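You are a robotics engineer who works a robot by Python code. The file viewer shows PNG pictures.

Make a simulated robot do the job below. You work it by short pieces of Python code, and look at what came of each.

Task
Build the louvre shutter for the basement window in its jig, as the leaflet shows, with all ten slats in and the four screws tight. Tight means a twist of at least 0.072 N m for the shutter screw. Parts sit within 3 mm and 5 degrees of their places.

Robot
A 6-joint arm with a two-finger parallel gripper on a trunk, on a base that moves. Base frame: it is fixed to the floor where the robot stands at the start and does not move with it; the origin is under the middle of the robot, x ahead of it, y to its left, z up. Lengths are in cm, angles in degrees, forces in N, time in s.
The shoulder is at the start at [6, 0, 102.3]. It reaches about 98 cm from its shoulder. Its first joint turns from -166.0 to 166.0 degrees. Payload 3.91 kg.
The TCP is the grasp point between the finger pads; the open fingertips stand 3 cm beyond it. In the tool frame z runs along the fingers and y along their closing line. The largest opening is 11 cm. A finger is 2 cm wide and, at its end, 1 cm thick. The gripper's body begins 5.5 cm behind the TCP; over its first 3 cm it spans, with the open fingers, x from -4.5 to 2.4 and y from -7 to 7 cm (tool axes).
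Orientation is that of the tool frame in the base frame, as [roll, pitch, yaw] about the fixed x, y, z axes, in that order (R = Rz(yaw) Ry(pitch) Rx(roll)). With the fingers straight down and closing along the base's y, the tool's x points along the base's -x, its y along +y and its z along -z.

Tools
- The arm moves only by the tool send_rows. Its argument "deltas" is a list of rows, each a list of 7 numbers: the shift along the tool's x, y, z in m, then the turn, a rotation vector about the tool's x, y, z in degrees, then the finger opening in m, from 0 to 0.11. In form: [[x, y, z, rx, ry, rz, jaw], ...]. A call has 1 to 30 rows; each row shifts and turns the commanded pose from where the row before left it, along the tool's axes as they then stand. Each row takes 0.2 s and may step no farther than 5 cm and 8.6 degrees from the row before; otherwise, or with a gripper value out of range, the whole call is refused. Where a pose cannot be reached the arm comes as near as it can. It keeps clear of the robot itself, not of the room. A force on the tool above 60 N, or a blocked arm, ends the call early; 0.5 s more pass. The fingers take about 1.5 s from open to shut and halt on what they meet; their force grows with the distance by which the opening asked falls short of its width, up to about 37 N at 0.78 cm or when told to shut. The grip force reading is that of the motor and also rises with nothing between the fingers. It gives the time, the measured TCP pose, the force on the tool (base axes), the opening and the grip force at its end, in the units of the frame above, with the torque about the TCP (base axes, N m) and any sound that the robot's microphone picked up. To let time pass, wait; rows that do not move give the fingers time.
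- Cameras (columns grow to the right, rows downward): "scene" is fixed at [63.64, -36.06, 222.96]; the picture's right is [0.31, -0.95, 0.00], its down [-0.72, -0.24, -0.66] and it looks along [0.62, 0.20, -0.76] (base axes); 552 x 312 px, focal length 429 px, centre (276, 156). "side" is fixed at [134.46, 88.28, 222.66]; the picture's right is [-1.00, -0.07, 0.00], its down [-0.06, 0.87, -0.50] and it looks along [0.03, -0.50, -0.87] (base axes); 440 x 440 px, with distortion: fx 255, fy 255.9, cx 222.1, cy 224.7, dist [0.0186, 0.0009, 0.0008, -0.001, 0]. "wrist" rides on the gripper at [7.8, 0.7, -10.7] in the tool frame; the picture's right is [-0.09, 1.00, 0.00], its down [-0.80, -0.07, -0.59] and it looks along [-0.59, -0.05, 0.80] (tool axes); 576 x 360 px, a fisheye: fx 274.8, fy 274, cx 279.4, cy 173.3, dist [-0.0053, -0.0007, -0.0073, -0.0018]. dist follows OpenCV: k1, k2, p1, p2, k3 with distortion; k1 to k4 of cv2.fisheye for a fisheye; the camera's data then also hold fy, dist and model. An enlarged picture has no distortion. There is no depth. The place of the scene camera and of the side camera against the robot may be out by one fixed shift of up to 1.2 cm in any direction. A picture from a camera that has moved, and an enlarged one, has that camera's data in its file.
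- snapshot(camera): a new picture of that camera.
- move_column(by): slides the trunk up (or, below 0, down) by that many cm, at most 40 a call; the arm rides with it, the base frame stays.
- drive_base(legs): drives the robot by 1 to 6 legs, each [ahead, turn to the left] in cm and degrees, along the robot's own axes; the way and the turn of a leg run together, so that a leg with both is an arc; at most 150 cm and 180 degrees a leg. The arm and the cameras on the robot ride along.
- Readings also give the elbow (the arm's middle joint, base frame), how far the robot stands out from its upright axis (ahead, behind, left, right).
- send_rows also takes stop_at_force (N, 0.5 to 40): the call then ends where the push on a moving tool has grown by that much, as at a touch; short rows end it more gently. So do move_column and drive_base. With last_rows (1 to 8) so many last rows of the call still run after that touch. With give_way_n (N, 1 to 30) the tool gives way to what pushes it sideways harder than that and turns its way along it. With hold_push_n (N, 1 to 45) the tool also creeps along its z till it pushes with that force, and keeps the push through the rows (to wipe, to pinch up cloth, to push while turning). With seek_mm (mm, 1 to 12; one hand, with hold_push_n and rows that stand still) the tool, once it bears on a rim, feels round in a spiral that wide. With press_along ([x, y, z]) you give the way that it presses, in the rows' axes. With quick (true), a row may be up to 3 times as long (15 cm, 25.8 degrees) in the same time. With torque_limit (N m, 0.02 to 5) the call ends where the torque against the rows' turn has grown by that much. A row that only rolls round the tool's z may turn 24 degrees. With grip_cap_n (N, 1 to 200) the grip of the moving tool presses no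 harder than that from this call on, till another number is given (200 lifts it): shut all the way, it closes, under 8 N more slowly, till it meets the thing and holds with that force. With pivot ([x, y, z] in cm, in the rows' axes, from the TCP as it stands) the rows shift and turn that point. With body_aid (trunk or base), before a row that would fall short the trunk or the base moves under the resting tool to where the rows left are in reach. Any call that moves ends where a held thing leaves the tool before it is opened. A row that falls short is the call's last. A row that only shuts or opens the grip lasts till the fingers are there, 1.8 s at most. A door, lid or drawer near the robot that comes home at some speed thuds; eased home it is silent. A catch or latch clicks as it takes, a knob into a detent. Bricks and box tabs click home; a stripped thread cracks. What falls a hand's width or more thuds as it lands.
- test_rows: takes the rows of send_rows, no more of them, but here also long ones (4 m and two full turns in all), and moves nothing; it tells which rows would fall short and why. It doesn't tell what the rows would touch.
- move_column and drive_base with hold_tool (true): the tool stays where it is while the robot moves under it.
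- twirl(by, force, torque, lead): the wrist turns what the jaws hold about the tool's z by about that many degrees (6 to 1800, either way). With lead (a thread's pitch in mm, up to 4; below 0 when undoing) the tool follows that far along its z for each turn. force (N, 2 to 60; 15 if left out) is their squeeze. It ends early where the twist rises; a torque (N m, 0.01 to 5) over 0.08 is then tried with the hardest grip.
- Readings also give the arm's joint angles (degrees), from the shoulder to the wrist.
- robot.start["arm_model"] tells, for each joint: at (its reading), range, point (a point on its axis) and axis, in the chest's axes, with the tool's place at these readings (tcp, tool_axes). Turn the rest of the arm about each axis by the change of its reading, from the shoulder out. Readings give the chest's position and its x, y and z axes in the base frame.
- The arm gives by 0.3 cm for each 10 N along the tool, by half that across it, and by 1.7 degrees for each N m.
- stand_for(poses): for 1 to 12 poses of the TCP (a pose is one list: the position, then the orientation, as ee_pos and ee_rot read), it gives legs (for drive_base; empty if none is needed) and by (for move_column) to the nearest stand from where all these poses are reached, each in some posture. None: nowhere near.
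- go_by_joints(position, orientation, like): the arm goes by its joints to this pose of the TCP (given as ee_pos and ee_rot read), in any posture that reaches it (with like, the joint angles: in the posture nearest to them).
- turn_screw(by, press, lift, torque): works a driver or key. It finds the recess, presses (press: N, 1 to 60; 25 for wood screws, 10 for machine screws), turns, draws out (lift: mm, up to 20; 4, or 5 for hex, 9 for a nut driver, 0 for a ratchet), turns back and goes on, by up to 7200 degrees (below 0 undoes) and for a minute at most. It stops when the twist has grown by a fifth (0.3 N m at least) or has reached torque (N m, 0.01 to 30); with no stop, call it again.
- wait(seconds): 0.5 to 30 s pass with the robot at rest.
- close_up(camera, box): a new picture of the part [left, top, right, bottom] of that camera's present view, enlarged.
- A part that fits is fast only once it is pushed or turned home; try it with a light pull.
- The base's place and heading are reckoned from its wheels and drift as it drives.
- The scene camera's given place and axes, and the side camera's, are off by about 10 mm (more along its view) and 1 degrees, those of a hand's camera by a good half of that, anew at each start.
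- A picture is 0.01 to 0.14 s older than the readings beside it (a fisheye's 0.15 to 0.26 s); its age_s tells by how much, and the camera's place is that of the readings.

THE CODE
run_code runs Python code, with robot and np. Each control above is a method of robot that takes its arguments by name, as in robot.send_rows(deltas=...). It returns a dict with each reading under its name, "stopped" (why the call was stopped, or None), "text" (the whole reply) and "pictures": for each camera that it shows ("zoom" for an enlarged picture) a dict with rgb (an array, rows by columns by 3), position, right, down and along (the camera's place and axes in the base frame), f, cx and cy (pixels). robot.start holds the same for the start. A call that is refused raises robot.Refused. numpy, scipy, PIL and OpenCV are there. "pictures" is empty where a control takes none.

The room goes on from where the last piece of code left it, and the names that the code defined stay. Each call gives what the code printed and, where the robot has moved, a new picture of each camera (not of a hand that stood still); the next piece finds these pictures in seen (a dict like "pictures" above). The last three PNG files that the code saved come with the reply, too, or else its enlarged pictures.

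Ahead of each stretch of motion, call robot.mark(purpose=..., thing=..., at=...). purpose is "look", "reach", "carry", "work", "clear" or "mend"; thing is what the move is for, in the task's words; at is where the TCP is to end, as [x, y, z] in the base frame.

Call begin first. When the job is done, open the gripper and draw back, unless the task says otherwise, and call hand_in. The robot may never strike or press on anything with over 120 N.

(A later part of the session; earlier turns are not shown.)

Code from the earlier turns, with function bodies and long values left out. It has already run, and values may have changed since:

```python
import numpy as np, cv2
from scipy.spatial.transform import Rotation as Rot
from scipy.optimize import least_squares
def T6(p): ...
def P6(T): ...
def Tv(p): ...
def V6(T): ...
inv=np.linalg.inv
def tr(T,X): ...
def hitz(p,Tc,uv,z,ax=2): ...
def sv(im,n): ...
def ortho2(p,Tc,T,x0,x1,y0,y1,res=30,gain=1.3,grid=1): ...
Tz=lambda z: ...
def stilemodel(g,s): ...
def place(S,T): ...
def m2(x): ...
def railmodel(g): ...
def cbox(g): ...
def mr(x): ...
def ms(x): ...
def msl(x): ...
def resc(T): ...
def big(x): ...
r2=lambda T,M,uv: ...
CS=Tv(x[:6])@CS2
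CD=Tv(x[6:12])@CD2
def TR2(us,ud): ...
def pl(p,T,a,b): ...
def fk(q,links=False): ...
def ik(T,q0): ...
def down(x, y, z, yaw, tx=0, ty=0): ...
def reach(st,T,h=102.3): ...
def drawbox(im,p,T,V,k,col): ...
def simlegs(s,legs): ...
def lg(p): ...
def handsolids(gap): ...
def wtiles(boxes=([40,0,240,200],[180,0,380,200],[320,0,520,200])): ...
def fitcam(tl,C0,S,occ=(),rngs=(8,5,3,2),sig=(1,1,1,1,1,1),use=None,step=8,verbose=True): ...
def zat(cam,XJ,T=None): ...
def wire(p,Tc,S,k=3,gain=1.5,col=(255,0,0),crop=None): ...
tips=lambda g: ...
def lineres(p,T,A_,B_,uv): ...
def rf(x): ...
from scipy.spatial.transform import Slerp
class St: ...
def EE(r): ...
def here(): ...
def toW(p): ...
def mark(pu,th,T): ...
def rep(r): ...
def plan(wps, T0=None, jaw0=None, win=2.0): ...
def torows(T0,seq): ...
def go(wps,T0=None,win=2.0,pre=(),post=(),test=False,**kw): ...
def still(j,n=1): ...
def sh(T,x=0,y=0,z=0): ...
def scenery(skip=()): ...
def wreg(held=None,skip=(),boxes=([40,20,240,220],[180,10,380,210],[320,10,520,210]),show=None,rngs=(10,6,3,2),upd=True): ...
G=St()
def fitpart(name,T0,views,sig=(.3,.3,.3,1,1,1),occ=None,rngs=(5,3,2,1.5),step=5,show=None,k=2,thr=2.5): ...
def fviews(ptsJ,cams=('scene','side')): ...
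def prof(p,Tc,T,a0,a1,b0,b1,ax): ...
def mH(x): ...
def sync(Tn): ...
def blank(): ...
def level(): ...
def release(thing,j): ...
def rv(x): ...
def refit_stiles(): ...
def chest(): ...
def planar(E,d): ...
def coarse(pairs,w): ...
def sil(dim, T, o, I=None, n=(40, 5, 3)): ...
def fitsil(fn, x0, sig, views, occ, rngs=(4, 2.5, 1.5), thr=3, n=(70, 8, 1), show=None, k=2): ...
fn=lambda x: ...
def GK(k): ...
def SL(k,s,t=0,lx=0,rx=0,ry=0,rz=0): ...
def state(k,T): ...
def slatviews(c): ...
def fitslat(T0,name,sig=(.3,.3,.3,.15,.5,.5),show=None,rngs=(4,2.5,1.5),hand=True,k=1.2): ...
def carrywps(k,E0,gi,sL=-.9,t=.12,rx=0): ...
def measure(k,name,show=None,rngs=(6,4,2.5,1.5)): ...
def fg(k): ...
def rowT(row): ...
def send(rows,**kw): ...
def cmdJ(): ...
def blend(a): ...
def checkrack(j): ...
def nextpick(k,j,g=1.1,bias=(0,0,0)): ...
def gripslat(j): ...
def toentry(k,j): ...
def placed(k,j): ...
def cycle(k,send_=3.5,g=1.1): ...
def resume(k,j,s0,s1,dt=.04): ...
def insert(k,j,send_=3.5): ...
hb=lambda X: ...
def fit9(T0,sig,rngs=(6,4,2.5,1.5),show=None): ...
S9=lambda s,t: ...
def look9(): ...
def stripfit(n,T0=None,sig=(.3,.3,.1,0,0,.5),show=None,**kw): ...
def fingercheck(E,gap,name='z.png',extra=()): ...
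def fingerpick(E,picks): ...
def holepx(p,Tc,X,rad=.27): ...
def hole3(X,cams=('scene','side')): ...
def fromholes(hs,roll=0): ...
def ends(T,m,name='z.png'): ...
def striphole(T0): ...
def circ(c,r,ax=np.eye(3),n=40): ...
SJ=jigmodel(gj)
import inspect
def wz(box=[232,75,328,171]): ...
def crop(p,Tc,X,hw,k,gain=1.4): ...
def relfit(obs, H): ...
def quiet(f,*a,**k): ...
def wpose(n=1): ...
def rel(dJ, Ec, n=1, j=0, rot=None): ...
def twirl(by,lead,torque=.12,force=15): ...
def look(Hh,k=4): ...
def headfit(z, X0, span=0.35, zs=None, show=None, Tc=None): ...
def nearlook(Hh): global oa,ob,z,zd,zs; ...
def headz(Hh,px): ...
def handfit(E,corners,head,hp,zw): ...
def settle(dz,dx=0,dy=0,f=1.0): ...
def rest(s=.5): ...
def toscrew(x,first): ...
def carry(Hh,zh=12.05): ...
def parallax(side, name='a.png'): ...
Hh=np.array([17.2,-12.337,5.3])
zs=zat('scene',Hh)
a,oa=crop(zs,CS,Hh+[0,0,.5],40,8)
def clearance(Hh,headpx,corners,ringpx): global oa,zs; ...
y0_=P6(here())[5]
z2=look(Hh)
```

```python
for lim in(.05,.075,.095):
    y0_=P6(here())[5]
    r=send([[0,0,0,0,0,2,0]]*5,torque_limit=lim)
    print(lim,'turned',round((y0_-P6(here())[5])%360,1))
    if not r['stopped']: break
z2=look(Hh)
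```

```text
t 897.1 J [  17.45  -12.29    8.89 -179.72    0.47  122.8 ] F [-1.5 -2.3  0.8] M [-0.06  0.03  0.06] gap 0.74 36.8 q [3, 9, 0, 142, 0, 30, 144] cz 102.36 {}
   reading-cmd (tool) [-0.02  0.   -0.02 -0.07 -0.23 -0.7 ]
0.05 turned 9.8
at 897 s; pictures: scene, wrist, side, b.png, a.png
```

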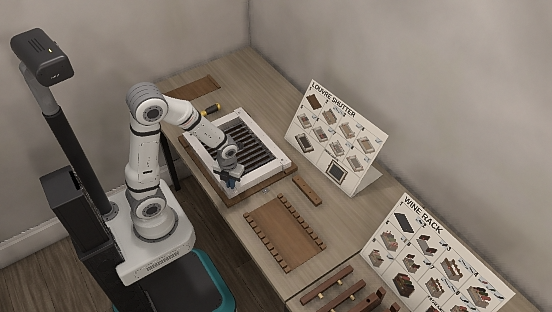

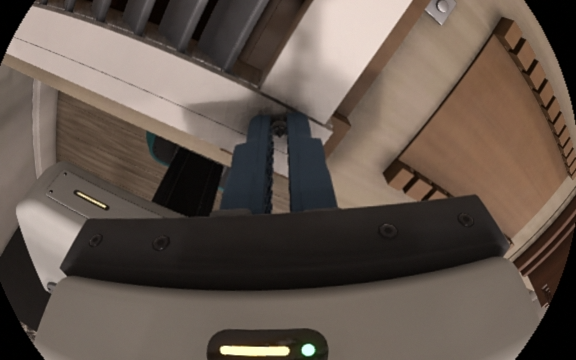

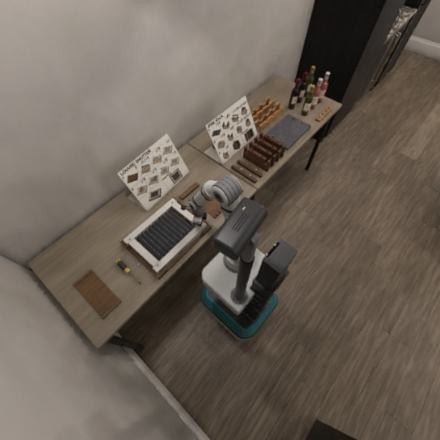

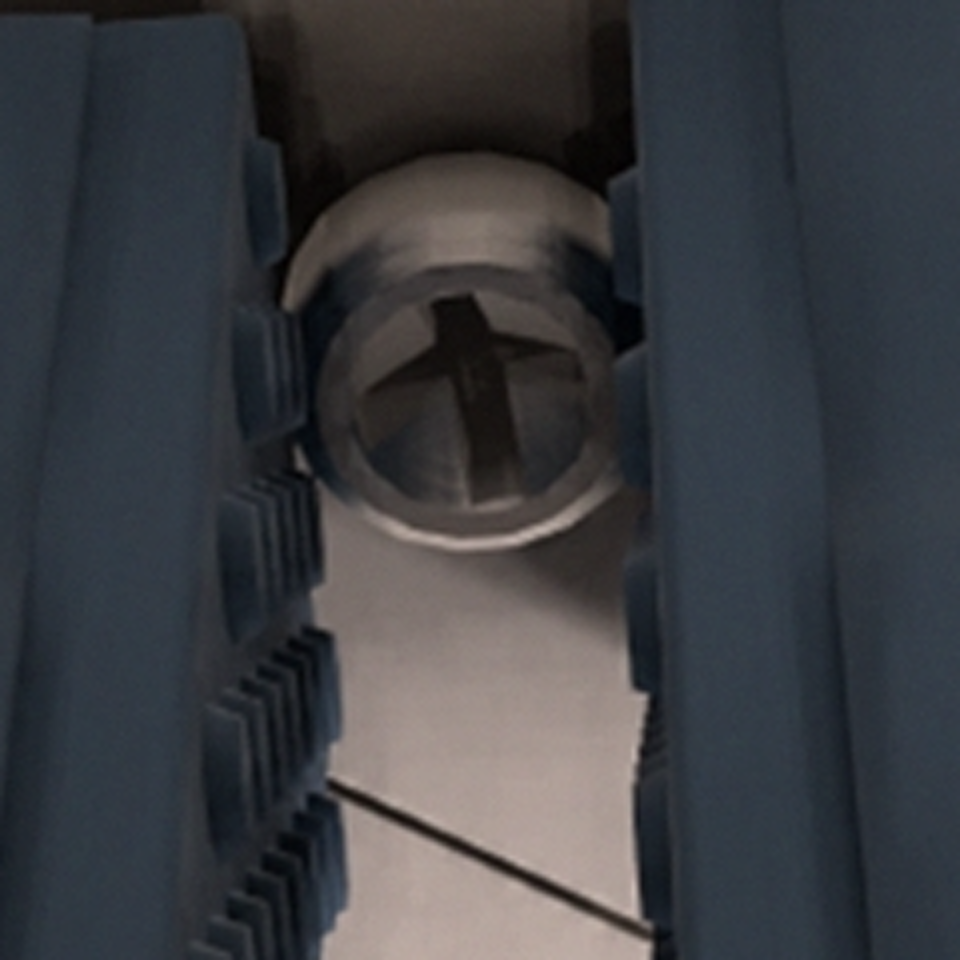

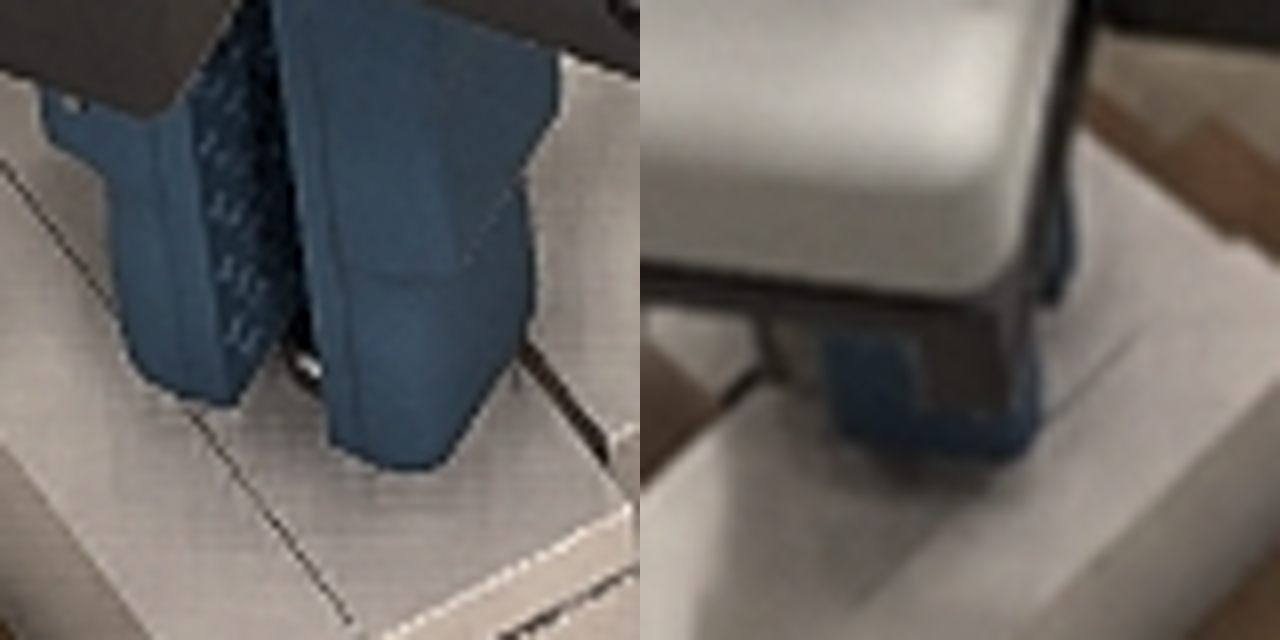

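```python
Ms=[robot.wait(seconds=.5)['wrist_torque'][2] for i in range(3)];print('held',Ms)
r=send([[0,0,0,0,0,-1.0,0]])
for lim in(.05,.07,.085,.10):
    y0_=P6(here())[5]
    r=send([[0,0,0,0,0,1.5,0]]*5,torque_limit=lim)
    print(lim,'turned',round((y0_-P6(here())[5])%360,1))
    if not r['stopped']: break
z2=look(Hh)
```

```text
held [0.01, 0.03, 0.04]
t 899.0 J [  17.45  -12.29    8.89 -179.62    0.47  123.  ] F [-0.6 -1.3  1. ] M [-0.   -0.   -0.06] gap 0.74 37.1 q [3, 8, 0, 142, 0, 30, 144] cz 102.36 {}
   reading-cmd (tool) [-0.02  0.   -0.02  0.03 -0.23  0.1 ]
t 900.7 J [  17.44  -12.27    8.89 -179.74    0.51  115.9 ] F [-0.3  0.1  0.8] M [0.04 0.01 0.01] gap 0.73 37.1 q [3, 9, 0, 142, 0, 30, 151] cz 102.36 {}
   reading-cmd (tool) [-0.   -0.   -0.02 -0.06 -0.22 -0.3 ]
0.05 turned 7.1
at 901 s; pictures: scene, wrist, side, b.png, a.png
```

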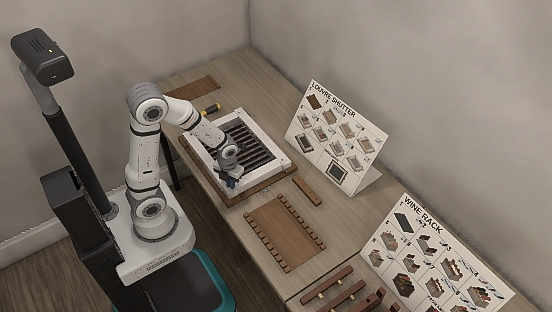

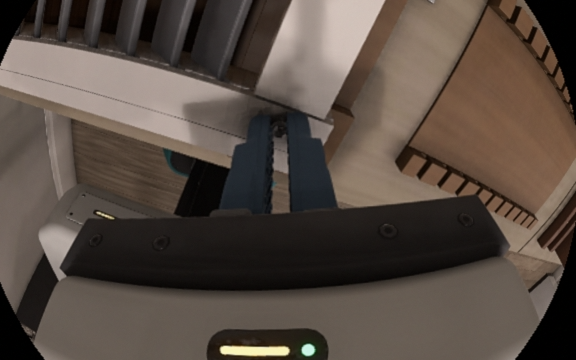

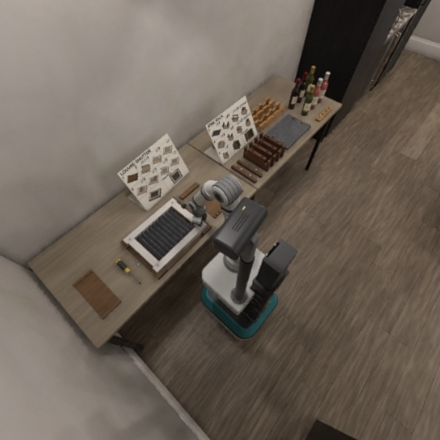

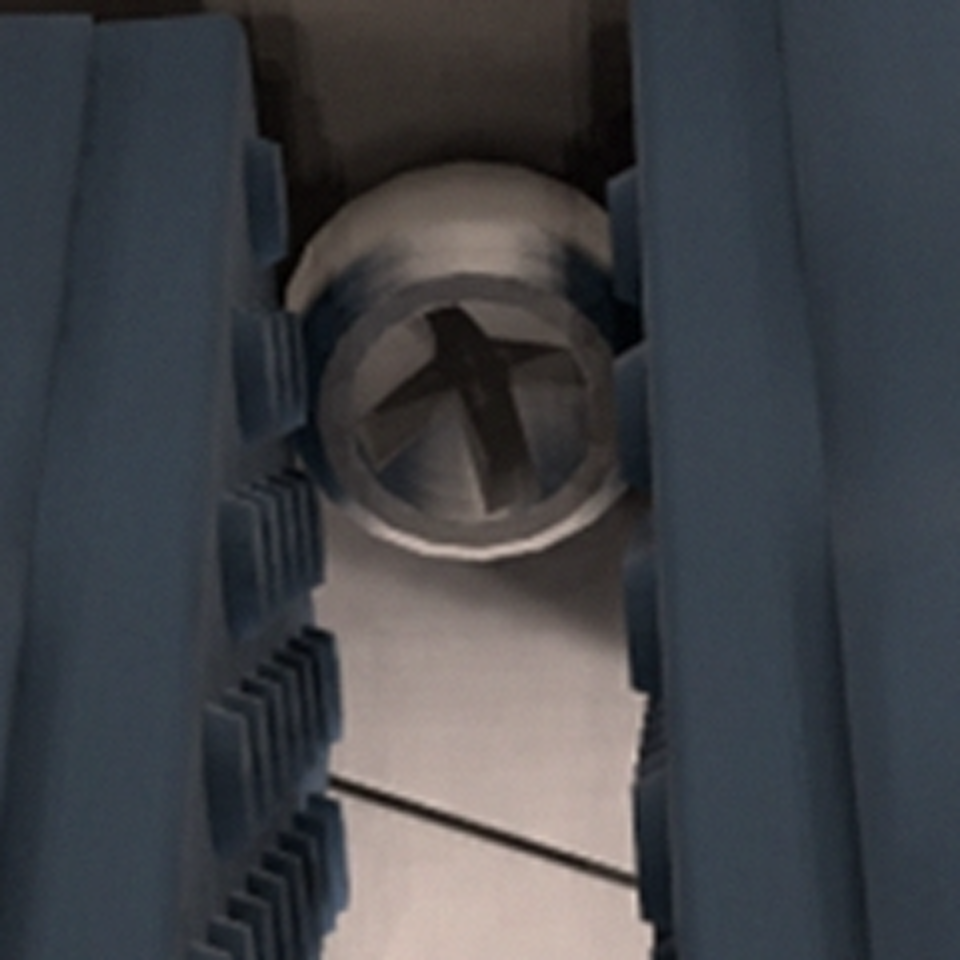

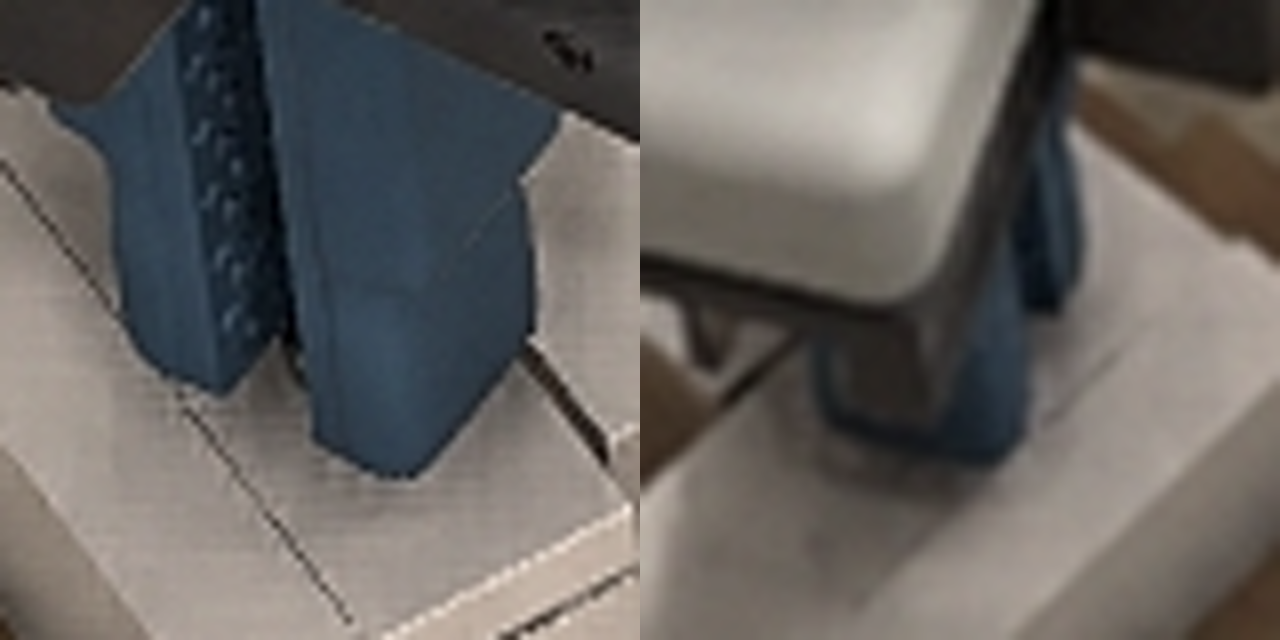

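```python
r=send(still(1.4)+[[0,0,-.0003/6,0,0,-20,.014]]*6+still(0))
z2=look(Hh);zb=z2
y0_=P6(here())[5]
r=send([[0,0,0,0,0,12,0]]*6,torque_limit=.12)
print('turned',round((y0_-P6(here())[5])%360,1))
z2=look(Hh)
sv(cv2.resize(np.clip(np.hstack([q['rgb'][300:460,200:380] for q in(zb,z2)])*2.0,0,255).astype(np.uint8),None,fx=4,fy=4,interpolation=cv2.INTER_CUBIC),'b.png')
```

```text
t 903.2 J [  17.49  -12.27    8.94 -179.95   -0.32 -123.9 ] F [ 2.  -0.9 -0. ] M [-0.01 -0.01  0.02] gap 0.72 36.9 q [3, 8, 0, 142, 0, 30, 30] cz 102.36 {}
   reading-cmd (tool) [-0.03 -0.04 -0.04 -0.04 -0.09 -0.5 ]
t 905.1 J [  17.33  -12.3     8.87 -179.68   -0.05  163.9 ] F [ 0.2  0.  -0. ] M [-0.04  0.04  0.02] gap 0.73 36.8 q [3, 8, 0, 142, 0, 30, 102] cz 102.36 {}
   reading-cmd (tool) [ 0.09 -0.05  0.03 -0.1   0.01 -0.3 ]
turned 72.2
at 905 s; pictures: scene, wrist, side, a.png, b.png
```

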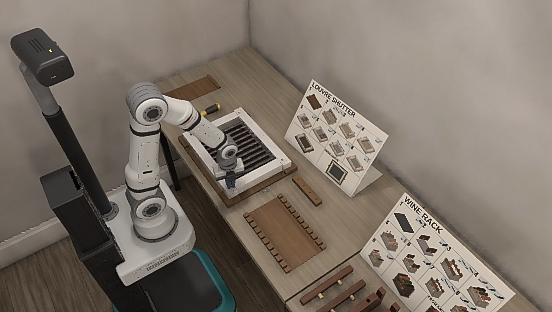

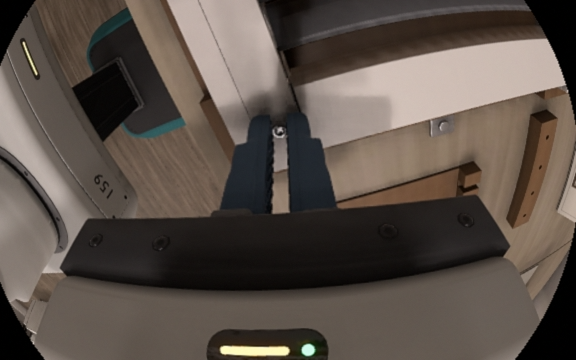

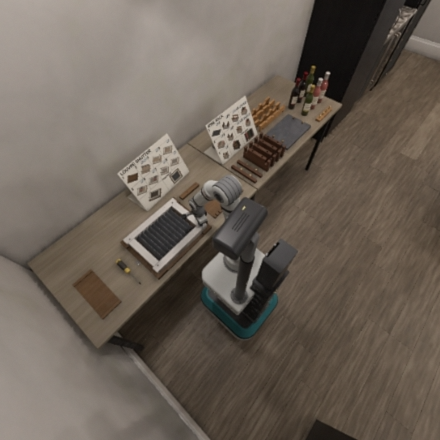

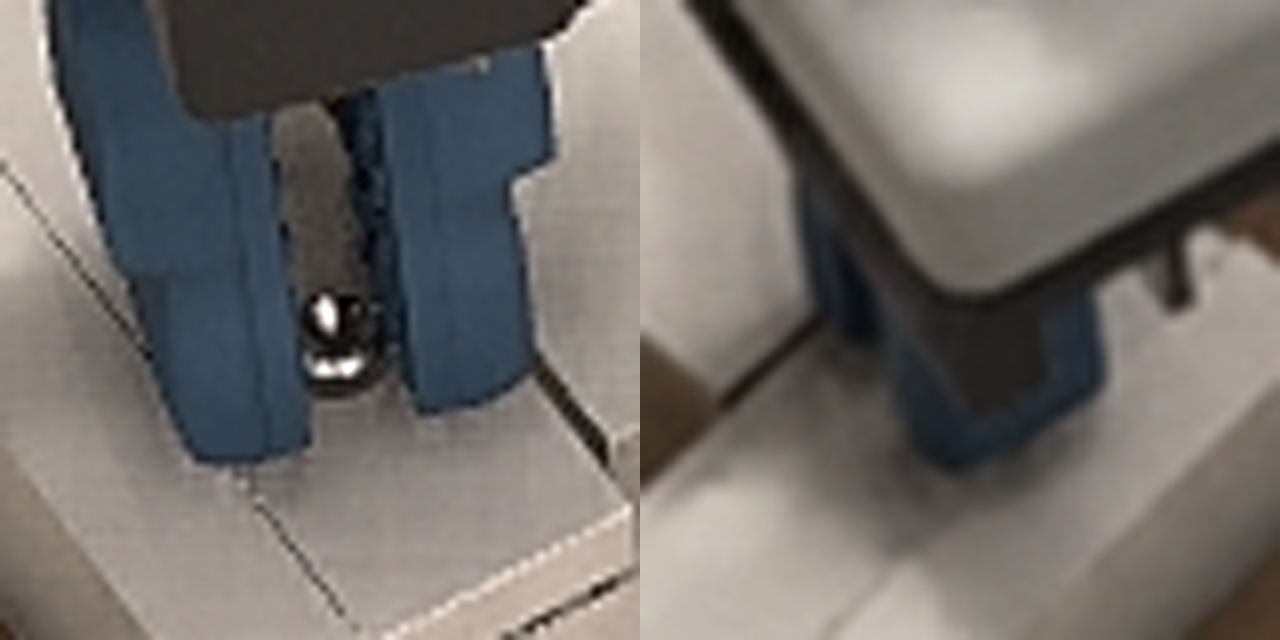

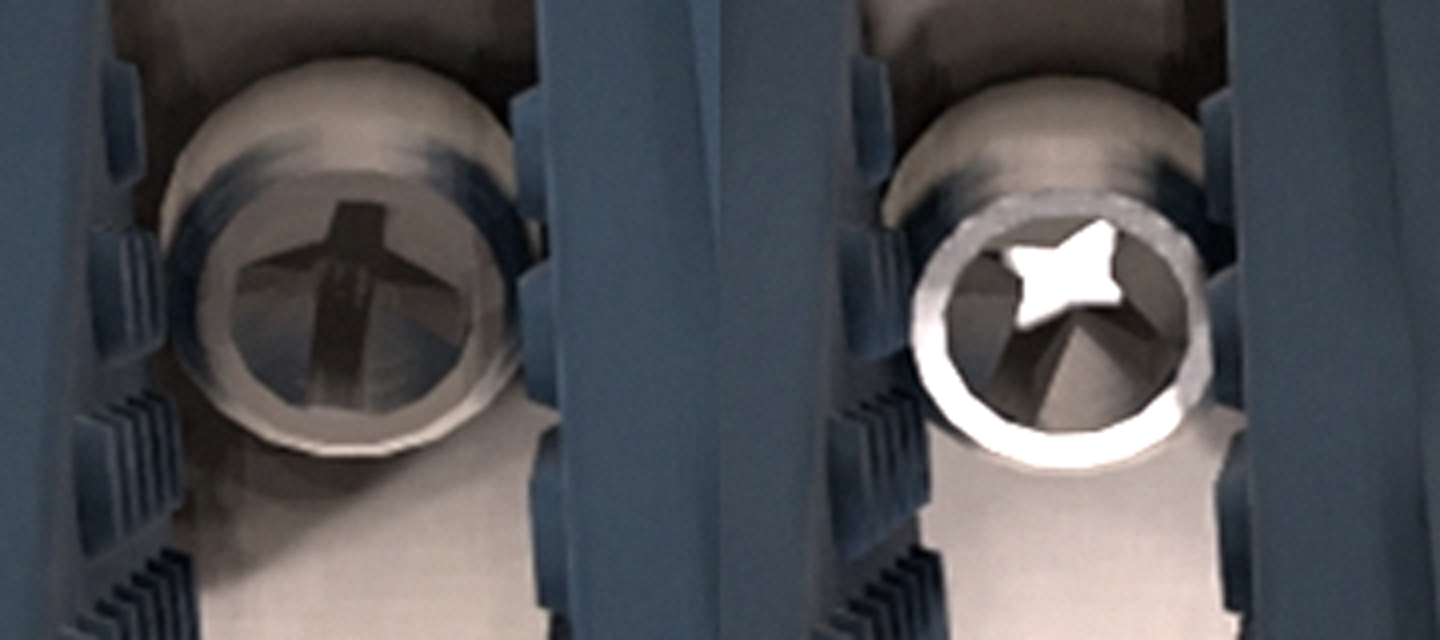

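```python
zs=zat('scene',[-31,-1,1]);zd=zat('side',[-31,-1,1])
sv(np.clip(cv2.resize(zs['rgb'],None,fx=3,fy=3,interpolation=cv2.INTER_CUBIC)*1.3,0,255).astype(np.uint8),'a.png')
sv(np.clip(cv2.resize(zd['rgb'],None,fx=3,fy=3,interpolation=cv2.INTER_CUBIC)*1.3,0,255).astype(np.uint8),'b.png')
sv(ortho2(zd,CD,T6([0,0,1.4,0,0,0]),-42,-20,-18,16,res=35,gain=1.4,grid=2),'c.png')
print(CS[:3,3],CD[:3,3])
```

```text
[110.562 -54.681 141.316] [-32.137 -73.197 139.911]
at 905 s; pictures: a.png, b.png, c.png
```

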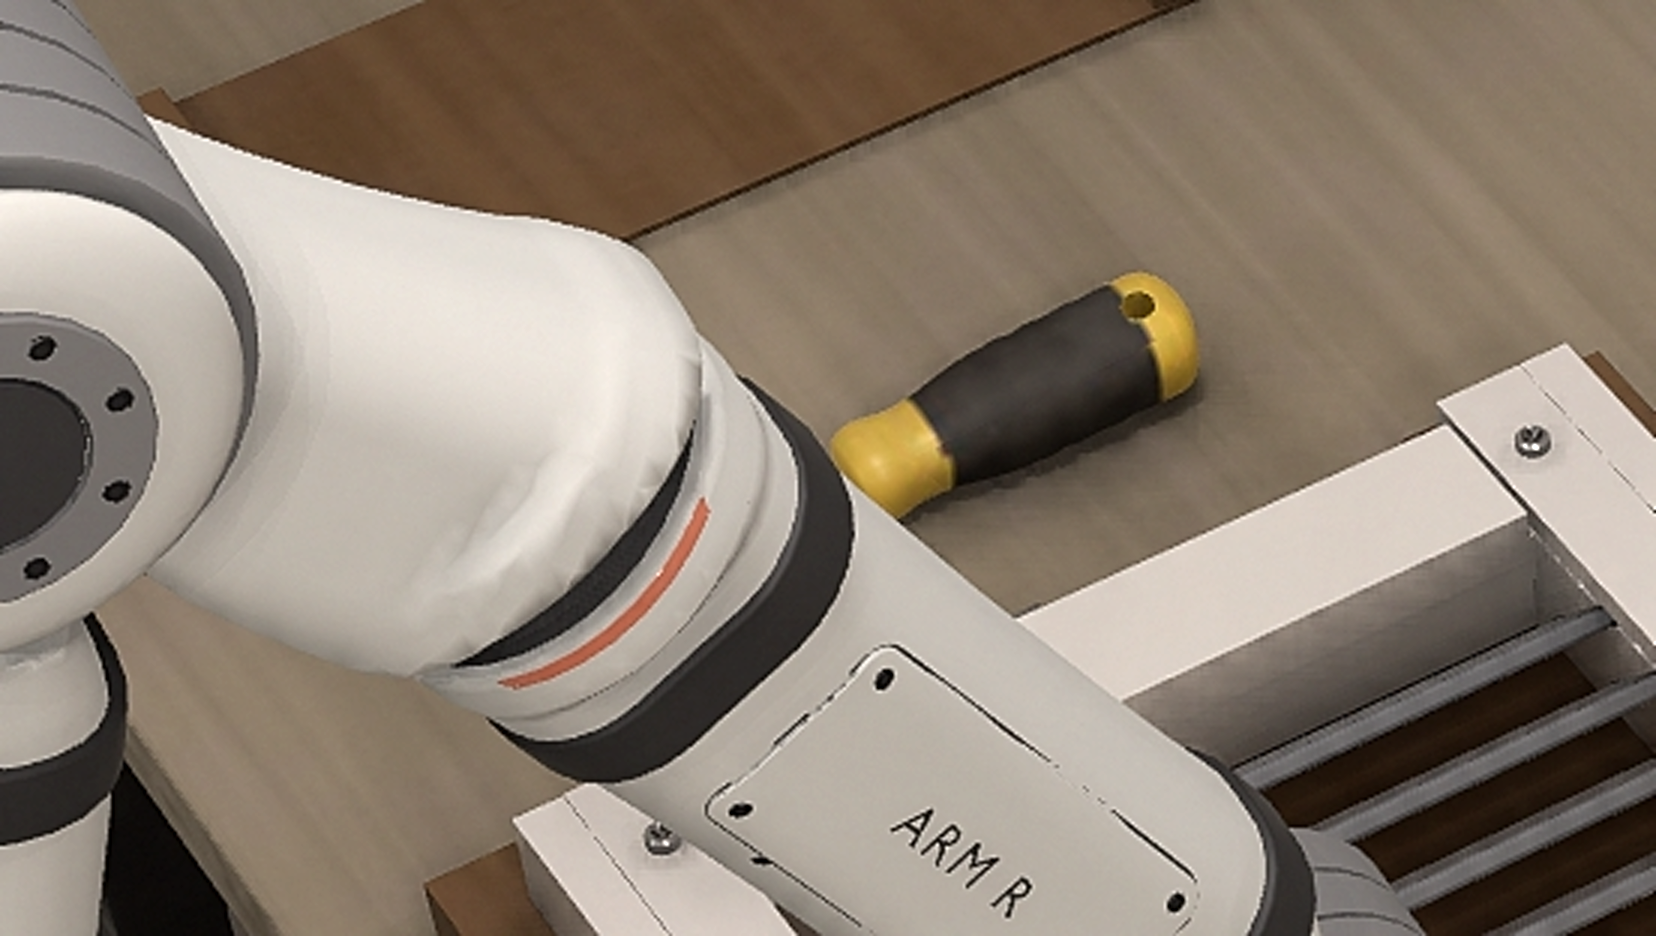

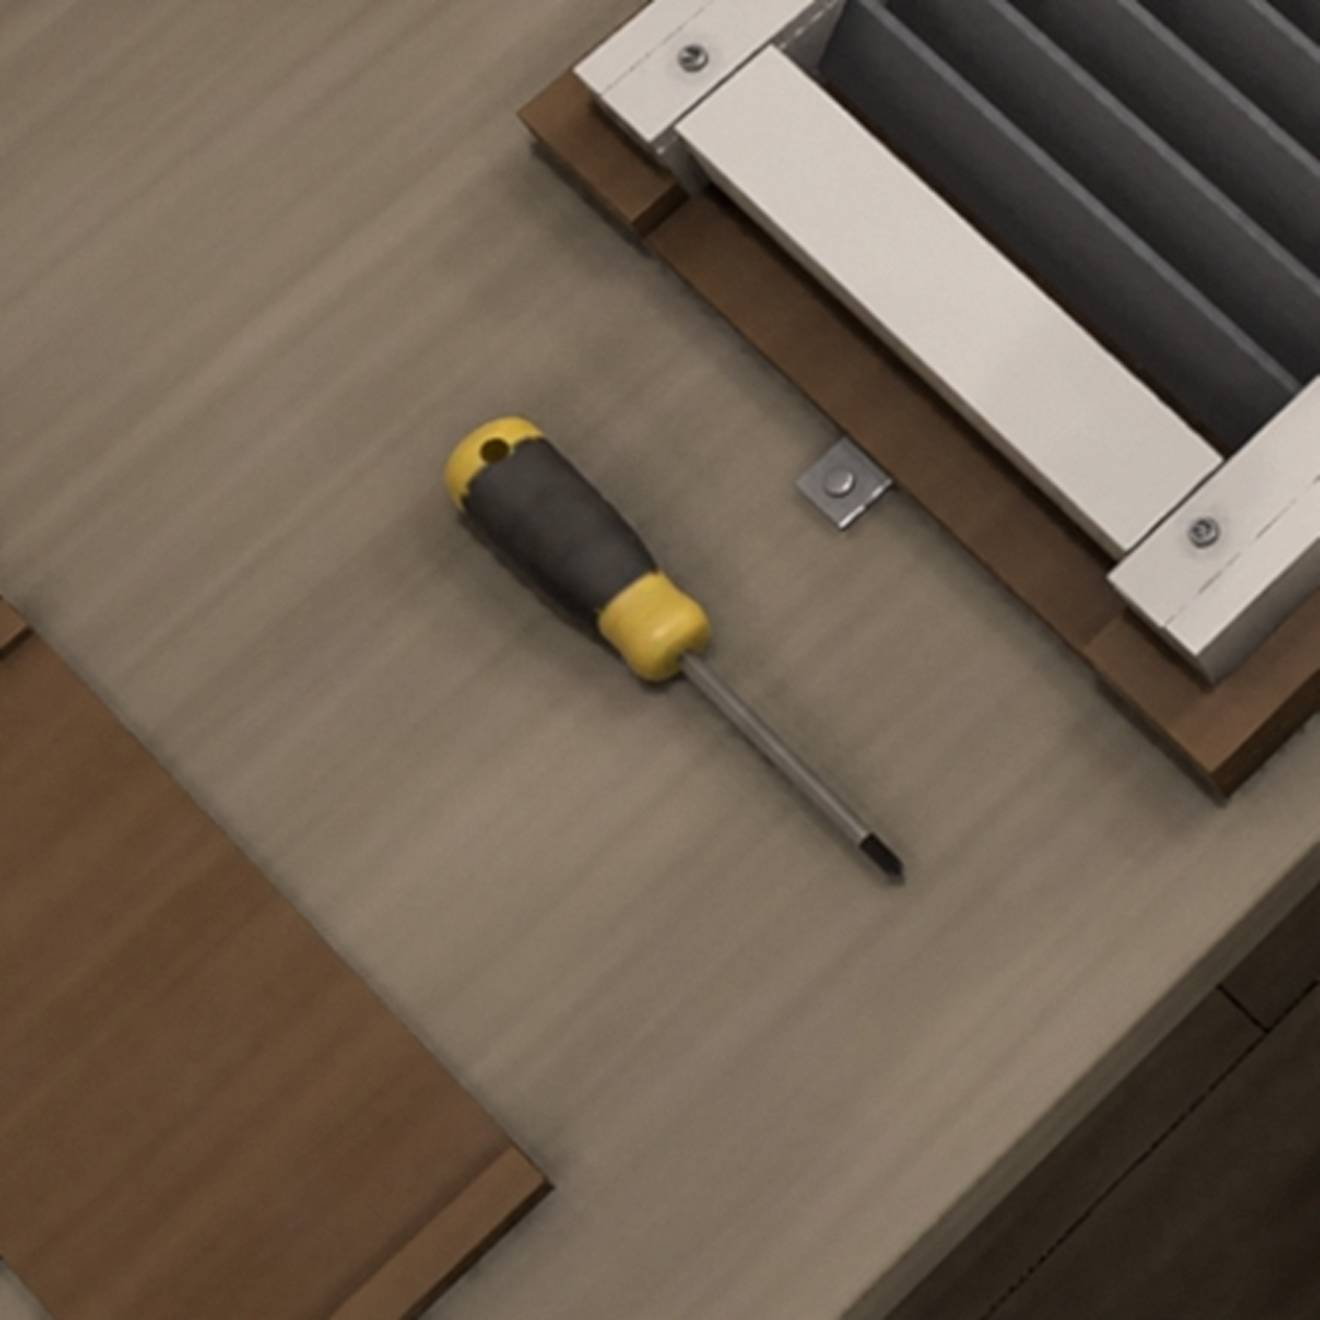

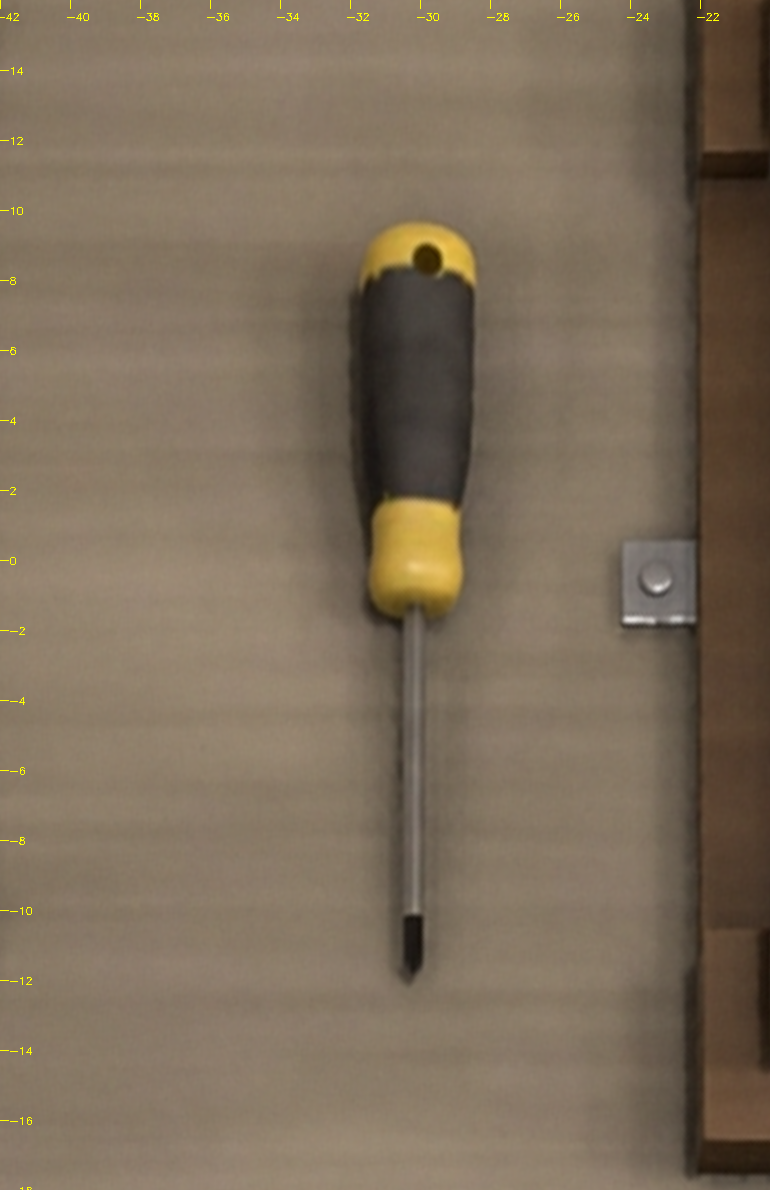

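```python
Tp=np.eye(4);Tp[:3,:3]=np.array([[0,1,0],[0,0,1],[1,0,0]]).T;Tp[:3,3]=[-30.12,0,0]
sv(ortho2(zs,CS,Tp,-6,13,-2.5,6,res=70,gain=1.5,grid=1),'a.png')
zd2=zat('side',[-30,-16,0]);sv(ortho2(zd2,CD,T6([0,0,0,0,0,0]),-50,-14,-30,0,res=35,gain=1.6,grid=2),'b.png')
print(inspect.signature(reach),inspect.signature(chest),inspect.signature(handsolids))
print(robot.start['arm_model'])
print([ (np.array(b).min(0).round(1).tolist(),np.array(b).max(0).round(1).tolist()) for b in handsolids(4)])
print([ (np.array(b).min(0).round(1).tolist(),np.array(b).max(0).round(1).tolist()) for b in SJ])
```

```text
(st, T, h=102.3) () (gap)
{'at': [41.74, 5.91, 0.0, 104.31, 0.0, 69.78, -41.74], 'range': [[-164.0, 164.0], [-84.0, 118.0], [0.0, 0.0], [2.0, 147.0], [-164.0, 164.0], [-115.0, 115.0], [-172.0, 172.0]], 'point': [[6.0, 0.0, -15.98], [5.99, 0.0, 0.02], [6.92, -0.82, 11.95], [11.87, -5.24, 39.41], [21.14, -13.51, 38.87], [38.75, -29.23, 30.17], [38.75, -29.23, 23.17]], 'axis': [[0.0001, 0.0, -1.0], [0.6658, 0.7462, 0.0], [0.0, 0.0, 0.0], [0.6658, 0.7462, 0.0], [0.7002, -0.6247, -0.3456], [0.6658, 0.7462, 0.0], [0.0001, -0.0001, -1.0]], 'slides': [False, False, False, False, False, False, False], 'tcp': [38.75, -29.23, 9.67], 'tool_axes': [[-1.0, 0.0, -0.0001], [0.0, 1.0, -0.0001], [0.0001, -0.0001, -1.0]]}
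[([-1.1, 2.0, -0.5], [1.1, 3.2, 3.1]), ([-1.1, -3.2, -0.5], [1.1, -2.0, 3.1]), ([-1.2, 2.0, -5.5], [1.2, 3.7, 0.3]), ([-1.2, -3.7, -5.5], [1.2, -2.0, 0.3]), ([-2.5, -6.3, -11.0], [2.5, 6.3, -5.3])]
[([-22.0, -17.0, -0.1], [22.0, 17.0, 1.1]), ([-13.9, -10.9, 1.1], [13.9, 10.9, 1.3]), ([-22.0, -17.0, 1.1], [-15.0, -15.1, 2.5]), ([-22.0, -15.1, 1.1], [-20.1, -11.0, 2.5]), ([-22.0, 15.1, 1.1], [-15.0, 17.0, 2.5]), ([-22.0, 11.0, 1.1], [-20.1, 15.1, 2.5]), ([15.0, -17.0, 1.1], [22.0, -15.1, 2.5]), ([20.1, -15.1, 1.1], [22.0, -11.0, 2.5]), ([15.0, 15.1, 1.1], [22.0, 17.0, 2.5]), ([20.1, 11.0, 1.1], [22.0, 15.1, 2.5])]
at 905 s; pictures: a.png, b.png
```

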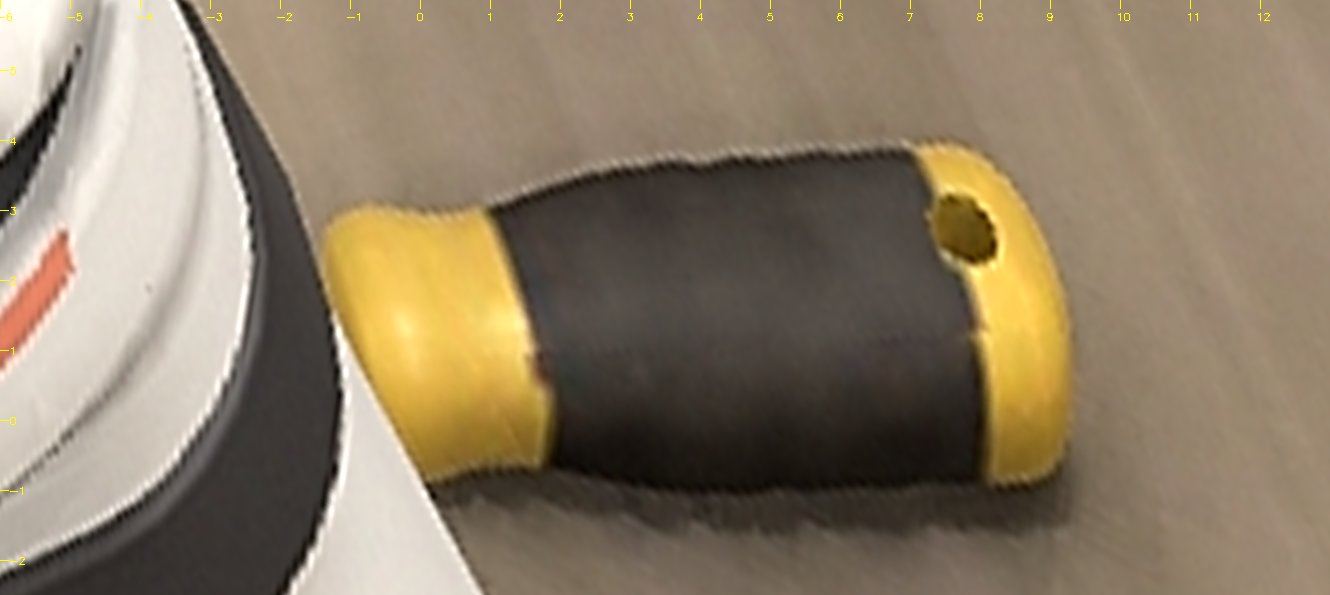

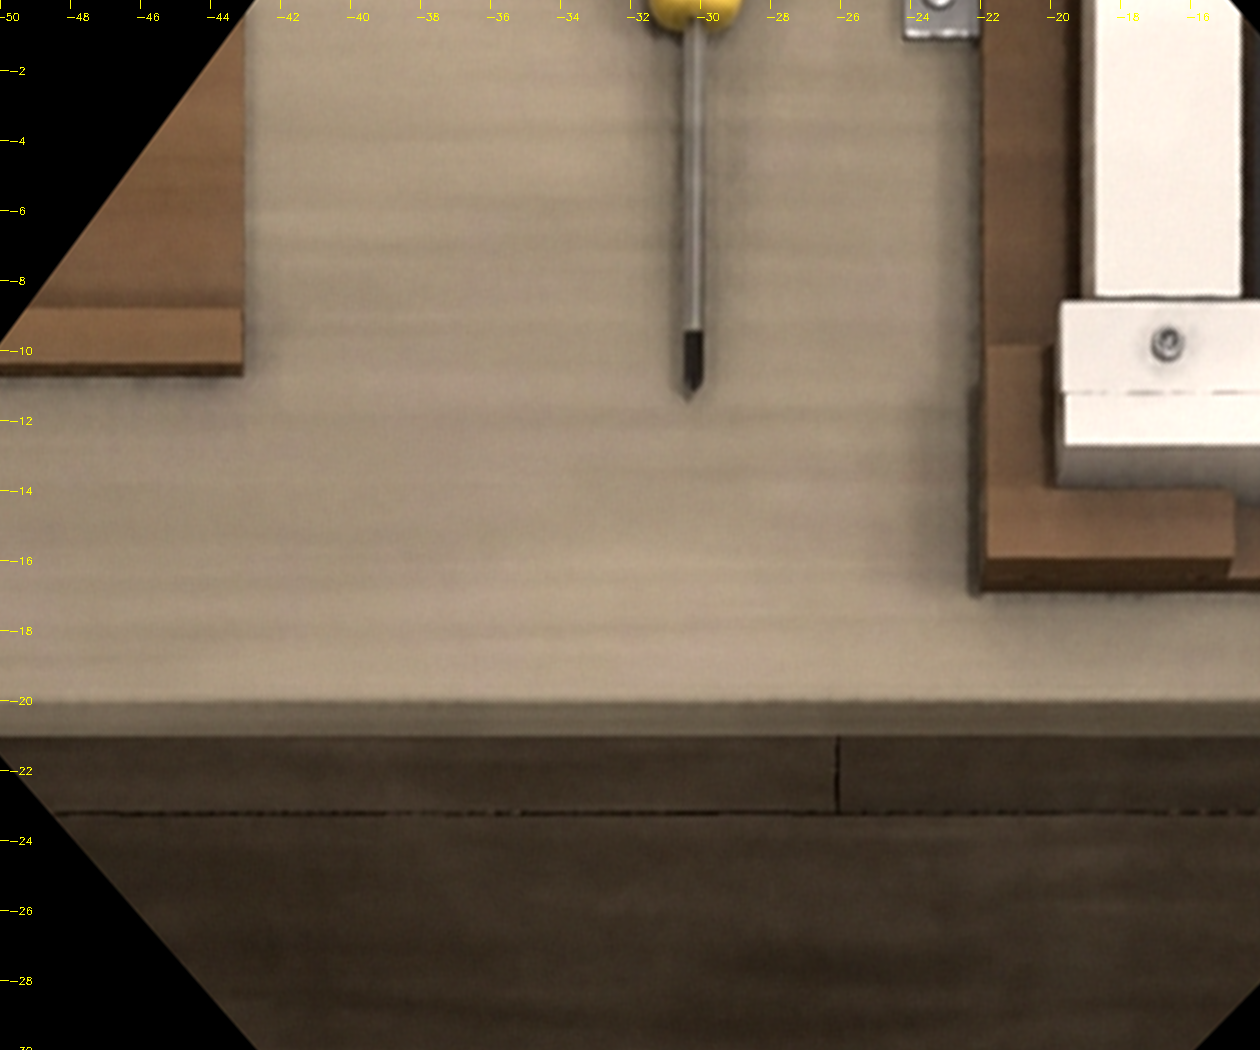

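```python
AM=robot.start['arm_model']
def chestT():
    T=np.eye(4);T[:3,:3]=np.array(G.r['chest axes']).T;T[:3,3]=G.r['chest position'];return inv(G.TWJ)@T
IDX=[0,1,3,4,5,6]
def fk(q,pts=False):
    T=np.eye(4);P=[]
    for i,a in zip(IDX,q):
        ax=np.array(AM['axis'][i]);p=np.array(AM['point'][i]);P.append(tr(T,p));M=np.eye(4);M[:3,:3]=Rot.from_rotvec(ax/np.linalg.norm(ax)*np.radians(a-AM['at'][i])).as_matrix();M[:3,3]=p-M[:3,:3]@p;T=T@M
    E=np.eye(4);E[:3,:3]=Rot.from_matrix(np.array(AM['tool_axes']).T).as_matrix();E[:3,3]=AM['tcp'];C=chestT()
    return (C@T@E,tr(C,np.array(P))) if pts else C@T@E
def ik(T,q0):
    s=least_squares(lambda q:V6(inv(T)@fk(q))*[1,1,1,.3,.3,.3],q0);return s.x,np.abs(s.fun).max()
qn=lambda:np.array(G.r['joint angles'])[IDX]
print(V6(inv(here())@fk(qn())).round(2))
def track(Ts,q=None,n=6):
    q=qn() if q is None else q;Tp=fk(q)
    for T in Ts:
        sl=Slerp([0,1],Rot.from_matrix([Tp[:3,:3],T[:3,:3]]));qs=[]
        for s_ in np.linspace(0,1,n+1)[1:]:
            X=np.eye(4);X[:3,:3]=sl(s_).as_matrix();X[:3,3]=Tp[:3,3]*(1-s_)+T[:3,3]*s_;q,e=ik(X,q);qs.append(q)
        P=fk(q,True)[1];print(T[:3,3].round(1),'q',q.round(0),'min|q5|',round(np.abs(np.array(qs)[:,4]).min()),'err',round(e,2),'elbow',P[2].round(0),'wrist',P[4].round(0));Tp=T
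    return q
print(down(0,0,0,90,0,-87)[:3,:3].round(2),down(0,0,0,90,0,87)[:3,:3].round(2))
```

```text
[-0.13  0.14 -0.14 -0.12 -0.03 -0.14]
[[ 0.    1.   -0.  ]
 [ 0.05 -0.   -1.  ]
 [-1.    0.   -0.05]] [[-0.    1.    0.  ]
 [ 0.05 -0.    1.  ]
 [ 1.    0.   -0.05]]
at 905 s; pictures: none, as the robot has not moved
```

```python
def lean(x,y,z,th,yaw=90): return down(x,y,z,yaw,0,th)
seq=[down(17.3,-12.3,11,164),down(-10,-3,12,-130),down(-30.1,4,8,-90),down(-30.1,4,3.5,-90),down(-30.1,4,9,-90),down(-31,-5,9,0),down(-31,-15.5,8,90),down(-31,-15.5,3.5,90),
 lean(-31,-16,4.6,30),lean(-31,-16.6,3.9,60),lean(-31,-17,1.6,87),lean(-31,-17,12,87)]
q=track(seq)
print('up to vertical')
def vert(x,y,z,yaw): return down(x,y,z,yaw)
q2=track([lean(-27,-15,22,50),down(-20,-13,26,60),down(-17.2,-12.3,25,20)],q)
print('alt');q3=track([lean(-27,-15,22,50)@Tv([0,0,0,0,0,50]),down(-20,-13,26,-20),down(-17.2,-12.3,25,-44)],q)
track([down(17.2,-12.3,25,-90),down(17.2,12.3,25,-90),down(-17.2,12.3,25,-60),down(-30,-4,18,-90,0,25)],q3)
```

```text
[ 17.3 -12.3  11. ] q [  2.   5. 141.  -0.  33. 103.] min|q5| 30 err 0.0 elbow [ 16. -36.  60.] wrist [ 17. -12.  31.]
[-10.  -3.  12.] q [-33.  23. 113.  -0.  44.  73.] min|q5| 34 err 0.0 elbow [  5. -27.  56.] wrist [-10.  -3.  32.]
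[-30.1   4.    8. ] q [-45.  48.  74.  -0.  58.  44.] min|q5| 46 err 0.0 elbow [ -7. -20.  45.] wrist [-30.   4.  28.]
[-30.1   4.    3.5] q [-45.  51.  75.  -0.  54.  44.] min|q5| 54 err 0.0 elbow [ -8. -19.  43.] wrist [-30.   4.  24.]
[-30.1   4.    9. ] q [-45.  47.  73.  -0.  59.  44.] min|q5| 55 err 0.0 elbow [ -7. -20.  45.] wrist [-30.   4.  29.]
[-31.  -5.   9.] q [-51.  40.  88.  -0.  52. -39.] min|q5| 52 err 0.0 elbow [ -7. -25.  49.] wrist [-31.  -5.  29.]
[-31.  -15.5   8. ] q [ -60.   34.  101.   -0.   45. -120.] min|q5| 45 err 0.0 elbow [ -6. -30.  52.] wrist [-31. -16.  28.]
[-31.  -15.5   3.5] q [ -60.   38.  102.   -0.   40. -120.] min|q5| 40 err 0.0 elbow [ -8. -29.  50.] wrist [-31. -16.  24.]
[-31.  -16.    4.6] q [-71.  35. 112. -56.  35. -63.] min|q5| 33 err 0.0 elbow [ -9. -34.  51.] wrist [-31. -26.  22.]
[-31.  -16.6   3.9] q [-80.  44. 115. -88.  59. -25.] min|q5| 38 err 0.0 elbow [-14. -37.  47.] wrist [-31. -34.  14.]
[-31.  -17.    1.6] q [-83.  59. 110. -97.  86. -11.] min|q5| 63 err 0.0 elbow [-20. -39.  38.] wrist [-31. -37.   3.]
[-31. -17.  12.] q [-84.  45. 116. -96.  85. -20.] min|q5| 85 err 0.0 elbow [-15. -39.  47.] wrist [-31. -37.  13.]
up to vertical
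[-27. -15.  22.] q [-74.  17. 117. -67.  53. -60.] min|q5| 53 err 0.0 elbow [  1. -39.  58.] wrist [-27. -31.  35.]
[-20. -13.  26.] q [ -50.   12.  104.   -0.   64. -100.] min|q5| 51 err 0.0 elbow [  7. -36.  59.] wrist [-20. -13.  46.]
[-17.2 -12.3  25. ] q [-47.  10. 108.  -0.  62. -63.] min|q5| 62 err 0.0 elbow [  8. -36.  60.] wrist [-17. -12.  45.]
alt
[-27. -15.  22.] q [-74.  17. 117. -67.  53. -10.] min|q5| 53 err 0.0 elbow [  1. -39.  58.] wrist [-27. -31.  35.]
[-20. -13.  26.] q [-50.  12. 104.  -0.  64. -20.] min|q5| 54 err 0.0 elbow [  7. -36.  59.] wrist [-20. -13.  46.]
[-17.2 -12.3  25. ] q [-47.  10. 108.  -0.  62.   1.] min|q5| 62 err 0.0 elbow [  8. -36.  60.] wrist [-17. -12.  45.]
[ 17.2 -12.3  25. ] q [  2. -10. 130.  -0.  60.  -3.] min|q5| 59 err 0.0 elbow [ 15. -46.  61.] wrist [ 17. -12.  45.]
[17.2 12.3 25. ] q [ 1. 24. 88. -0. 68. -2.] min|q5| 59 err 0.0 elbow [ 16. -23.  56.] wrist [17. 12. 45.]
[-17.2  12.3  25. ] q [-31.  38.  65.  -0.  77.   1.] min|q5| 68 err 0.0 elbow [  2. -19.  50.] wrist [-17.  12.  45.]
[-30.  -4.  18.] q [-44.  44.  68.  17.  87.  40.] min|q5| 80 err 0.0 elbow [ -5. -21.  47.] wrist [-30.   5.  37.]
at 905 s; pictures: none, as the robot has not moved
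```

```python
G.TWJ=G.TWJ@T6([.15,0,.3,0,0,0]);print(P6(here()).round(2))
mark('clear','screw',sh(here(),z=2))
r=send(still(1.8))
Tg=down(-30.13,4.0,3.5,-90.6);mark('reach','screwdriver',Tg)
r=go([(sh(cmdJ(),z=2.4),2.5,1.2),(down(-27.5,3.2,11,-90.6),5.6,4.0),(sh(Tg,z=4),5.6,2.2),(sh(Tg,z=1.6),5.6,1.4),(Tg,5.6,.8)],post=still(5.6,1))
z=wz([190,20,390,220]);sv(np.clip(z['rgb']*1.5,0,255).astype(np.uint8),'b.png')
fingercheck(here(),G.r['finger_gap']+.2,'a.png')
```

```text
[  17.18  -12.3     8.57 -179.68   -0.05  163.9 ]
t 905.9 J [  17.19  -12.29    8.56 -179.78    0.05  163.9 ] F [1.  0.2 0.3] M [ 0.02 -0.01  0.01] gap 1.82 0.0 q [3, 8, 0, 142, 0, 30, 102] cz 102.36 {'mean force': [-0.14, -0.26, 0.63]}
   reading-cmd (tool) [ 0.09 -0.05  0.04 -0.2  -0.09 -0.3 ]
t 911.3 J [-30.24   4.     3.55 179.76   0.   -90.6 ] F [-0.3 -0.1 -0.4] M [ 0.01 -0.03 -0.01] gap 5.6 0.1 q [-44, 51, 0, 75, 0, 54, 44] cz 102.36 {}
   reading-cmd (tool) [ 0.26  0.28  0.06 -0.1  -0.17 -0.3 ]
at 911 s; pictures: scene, wrist, side, b.png, a.png
```

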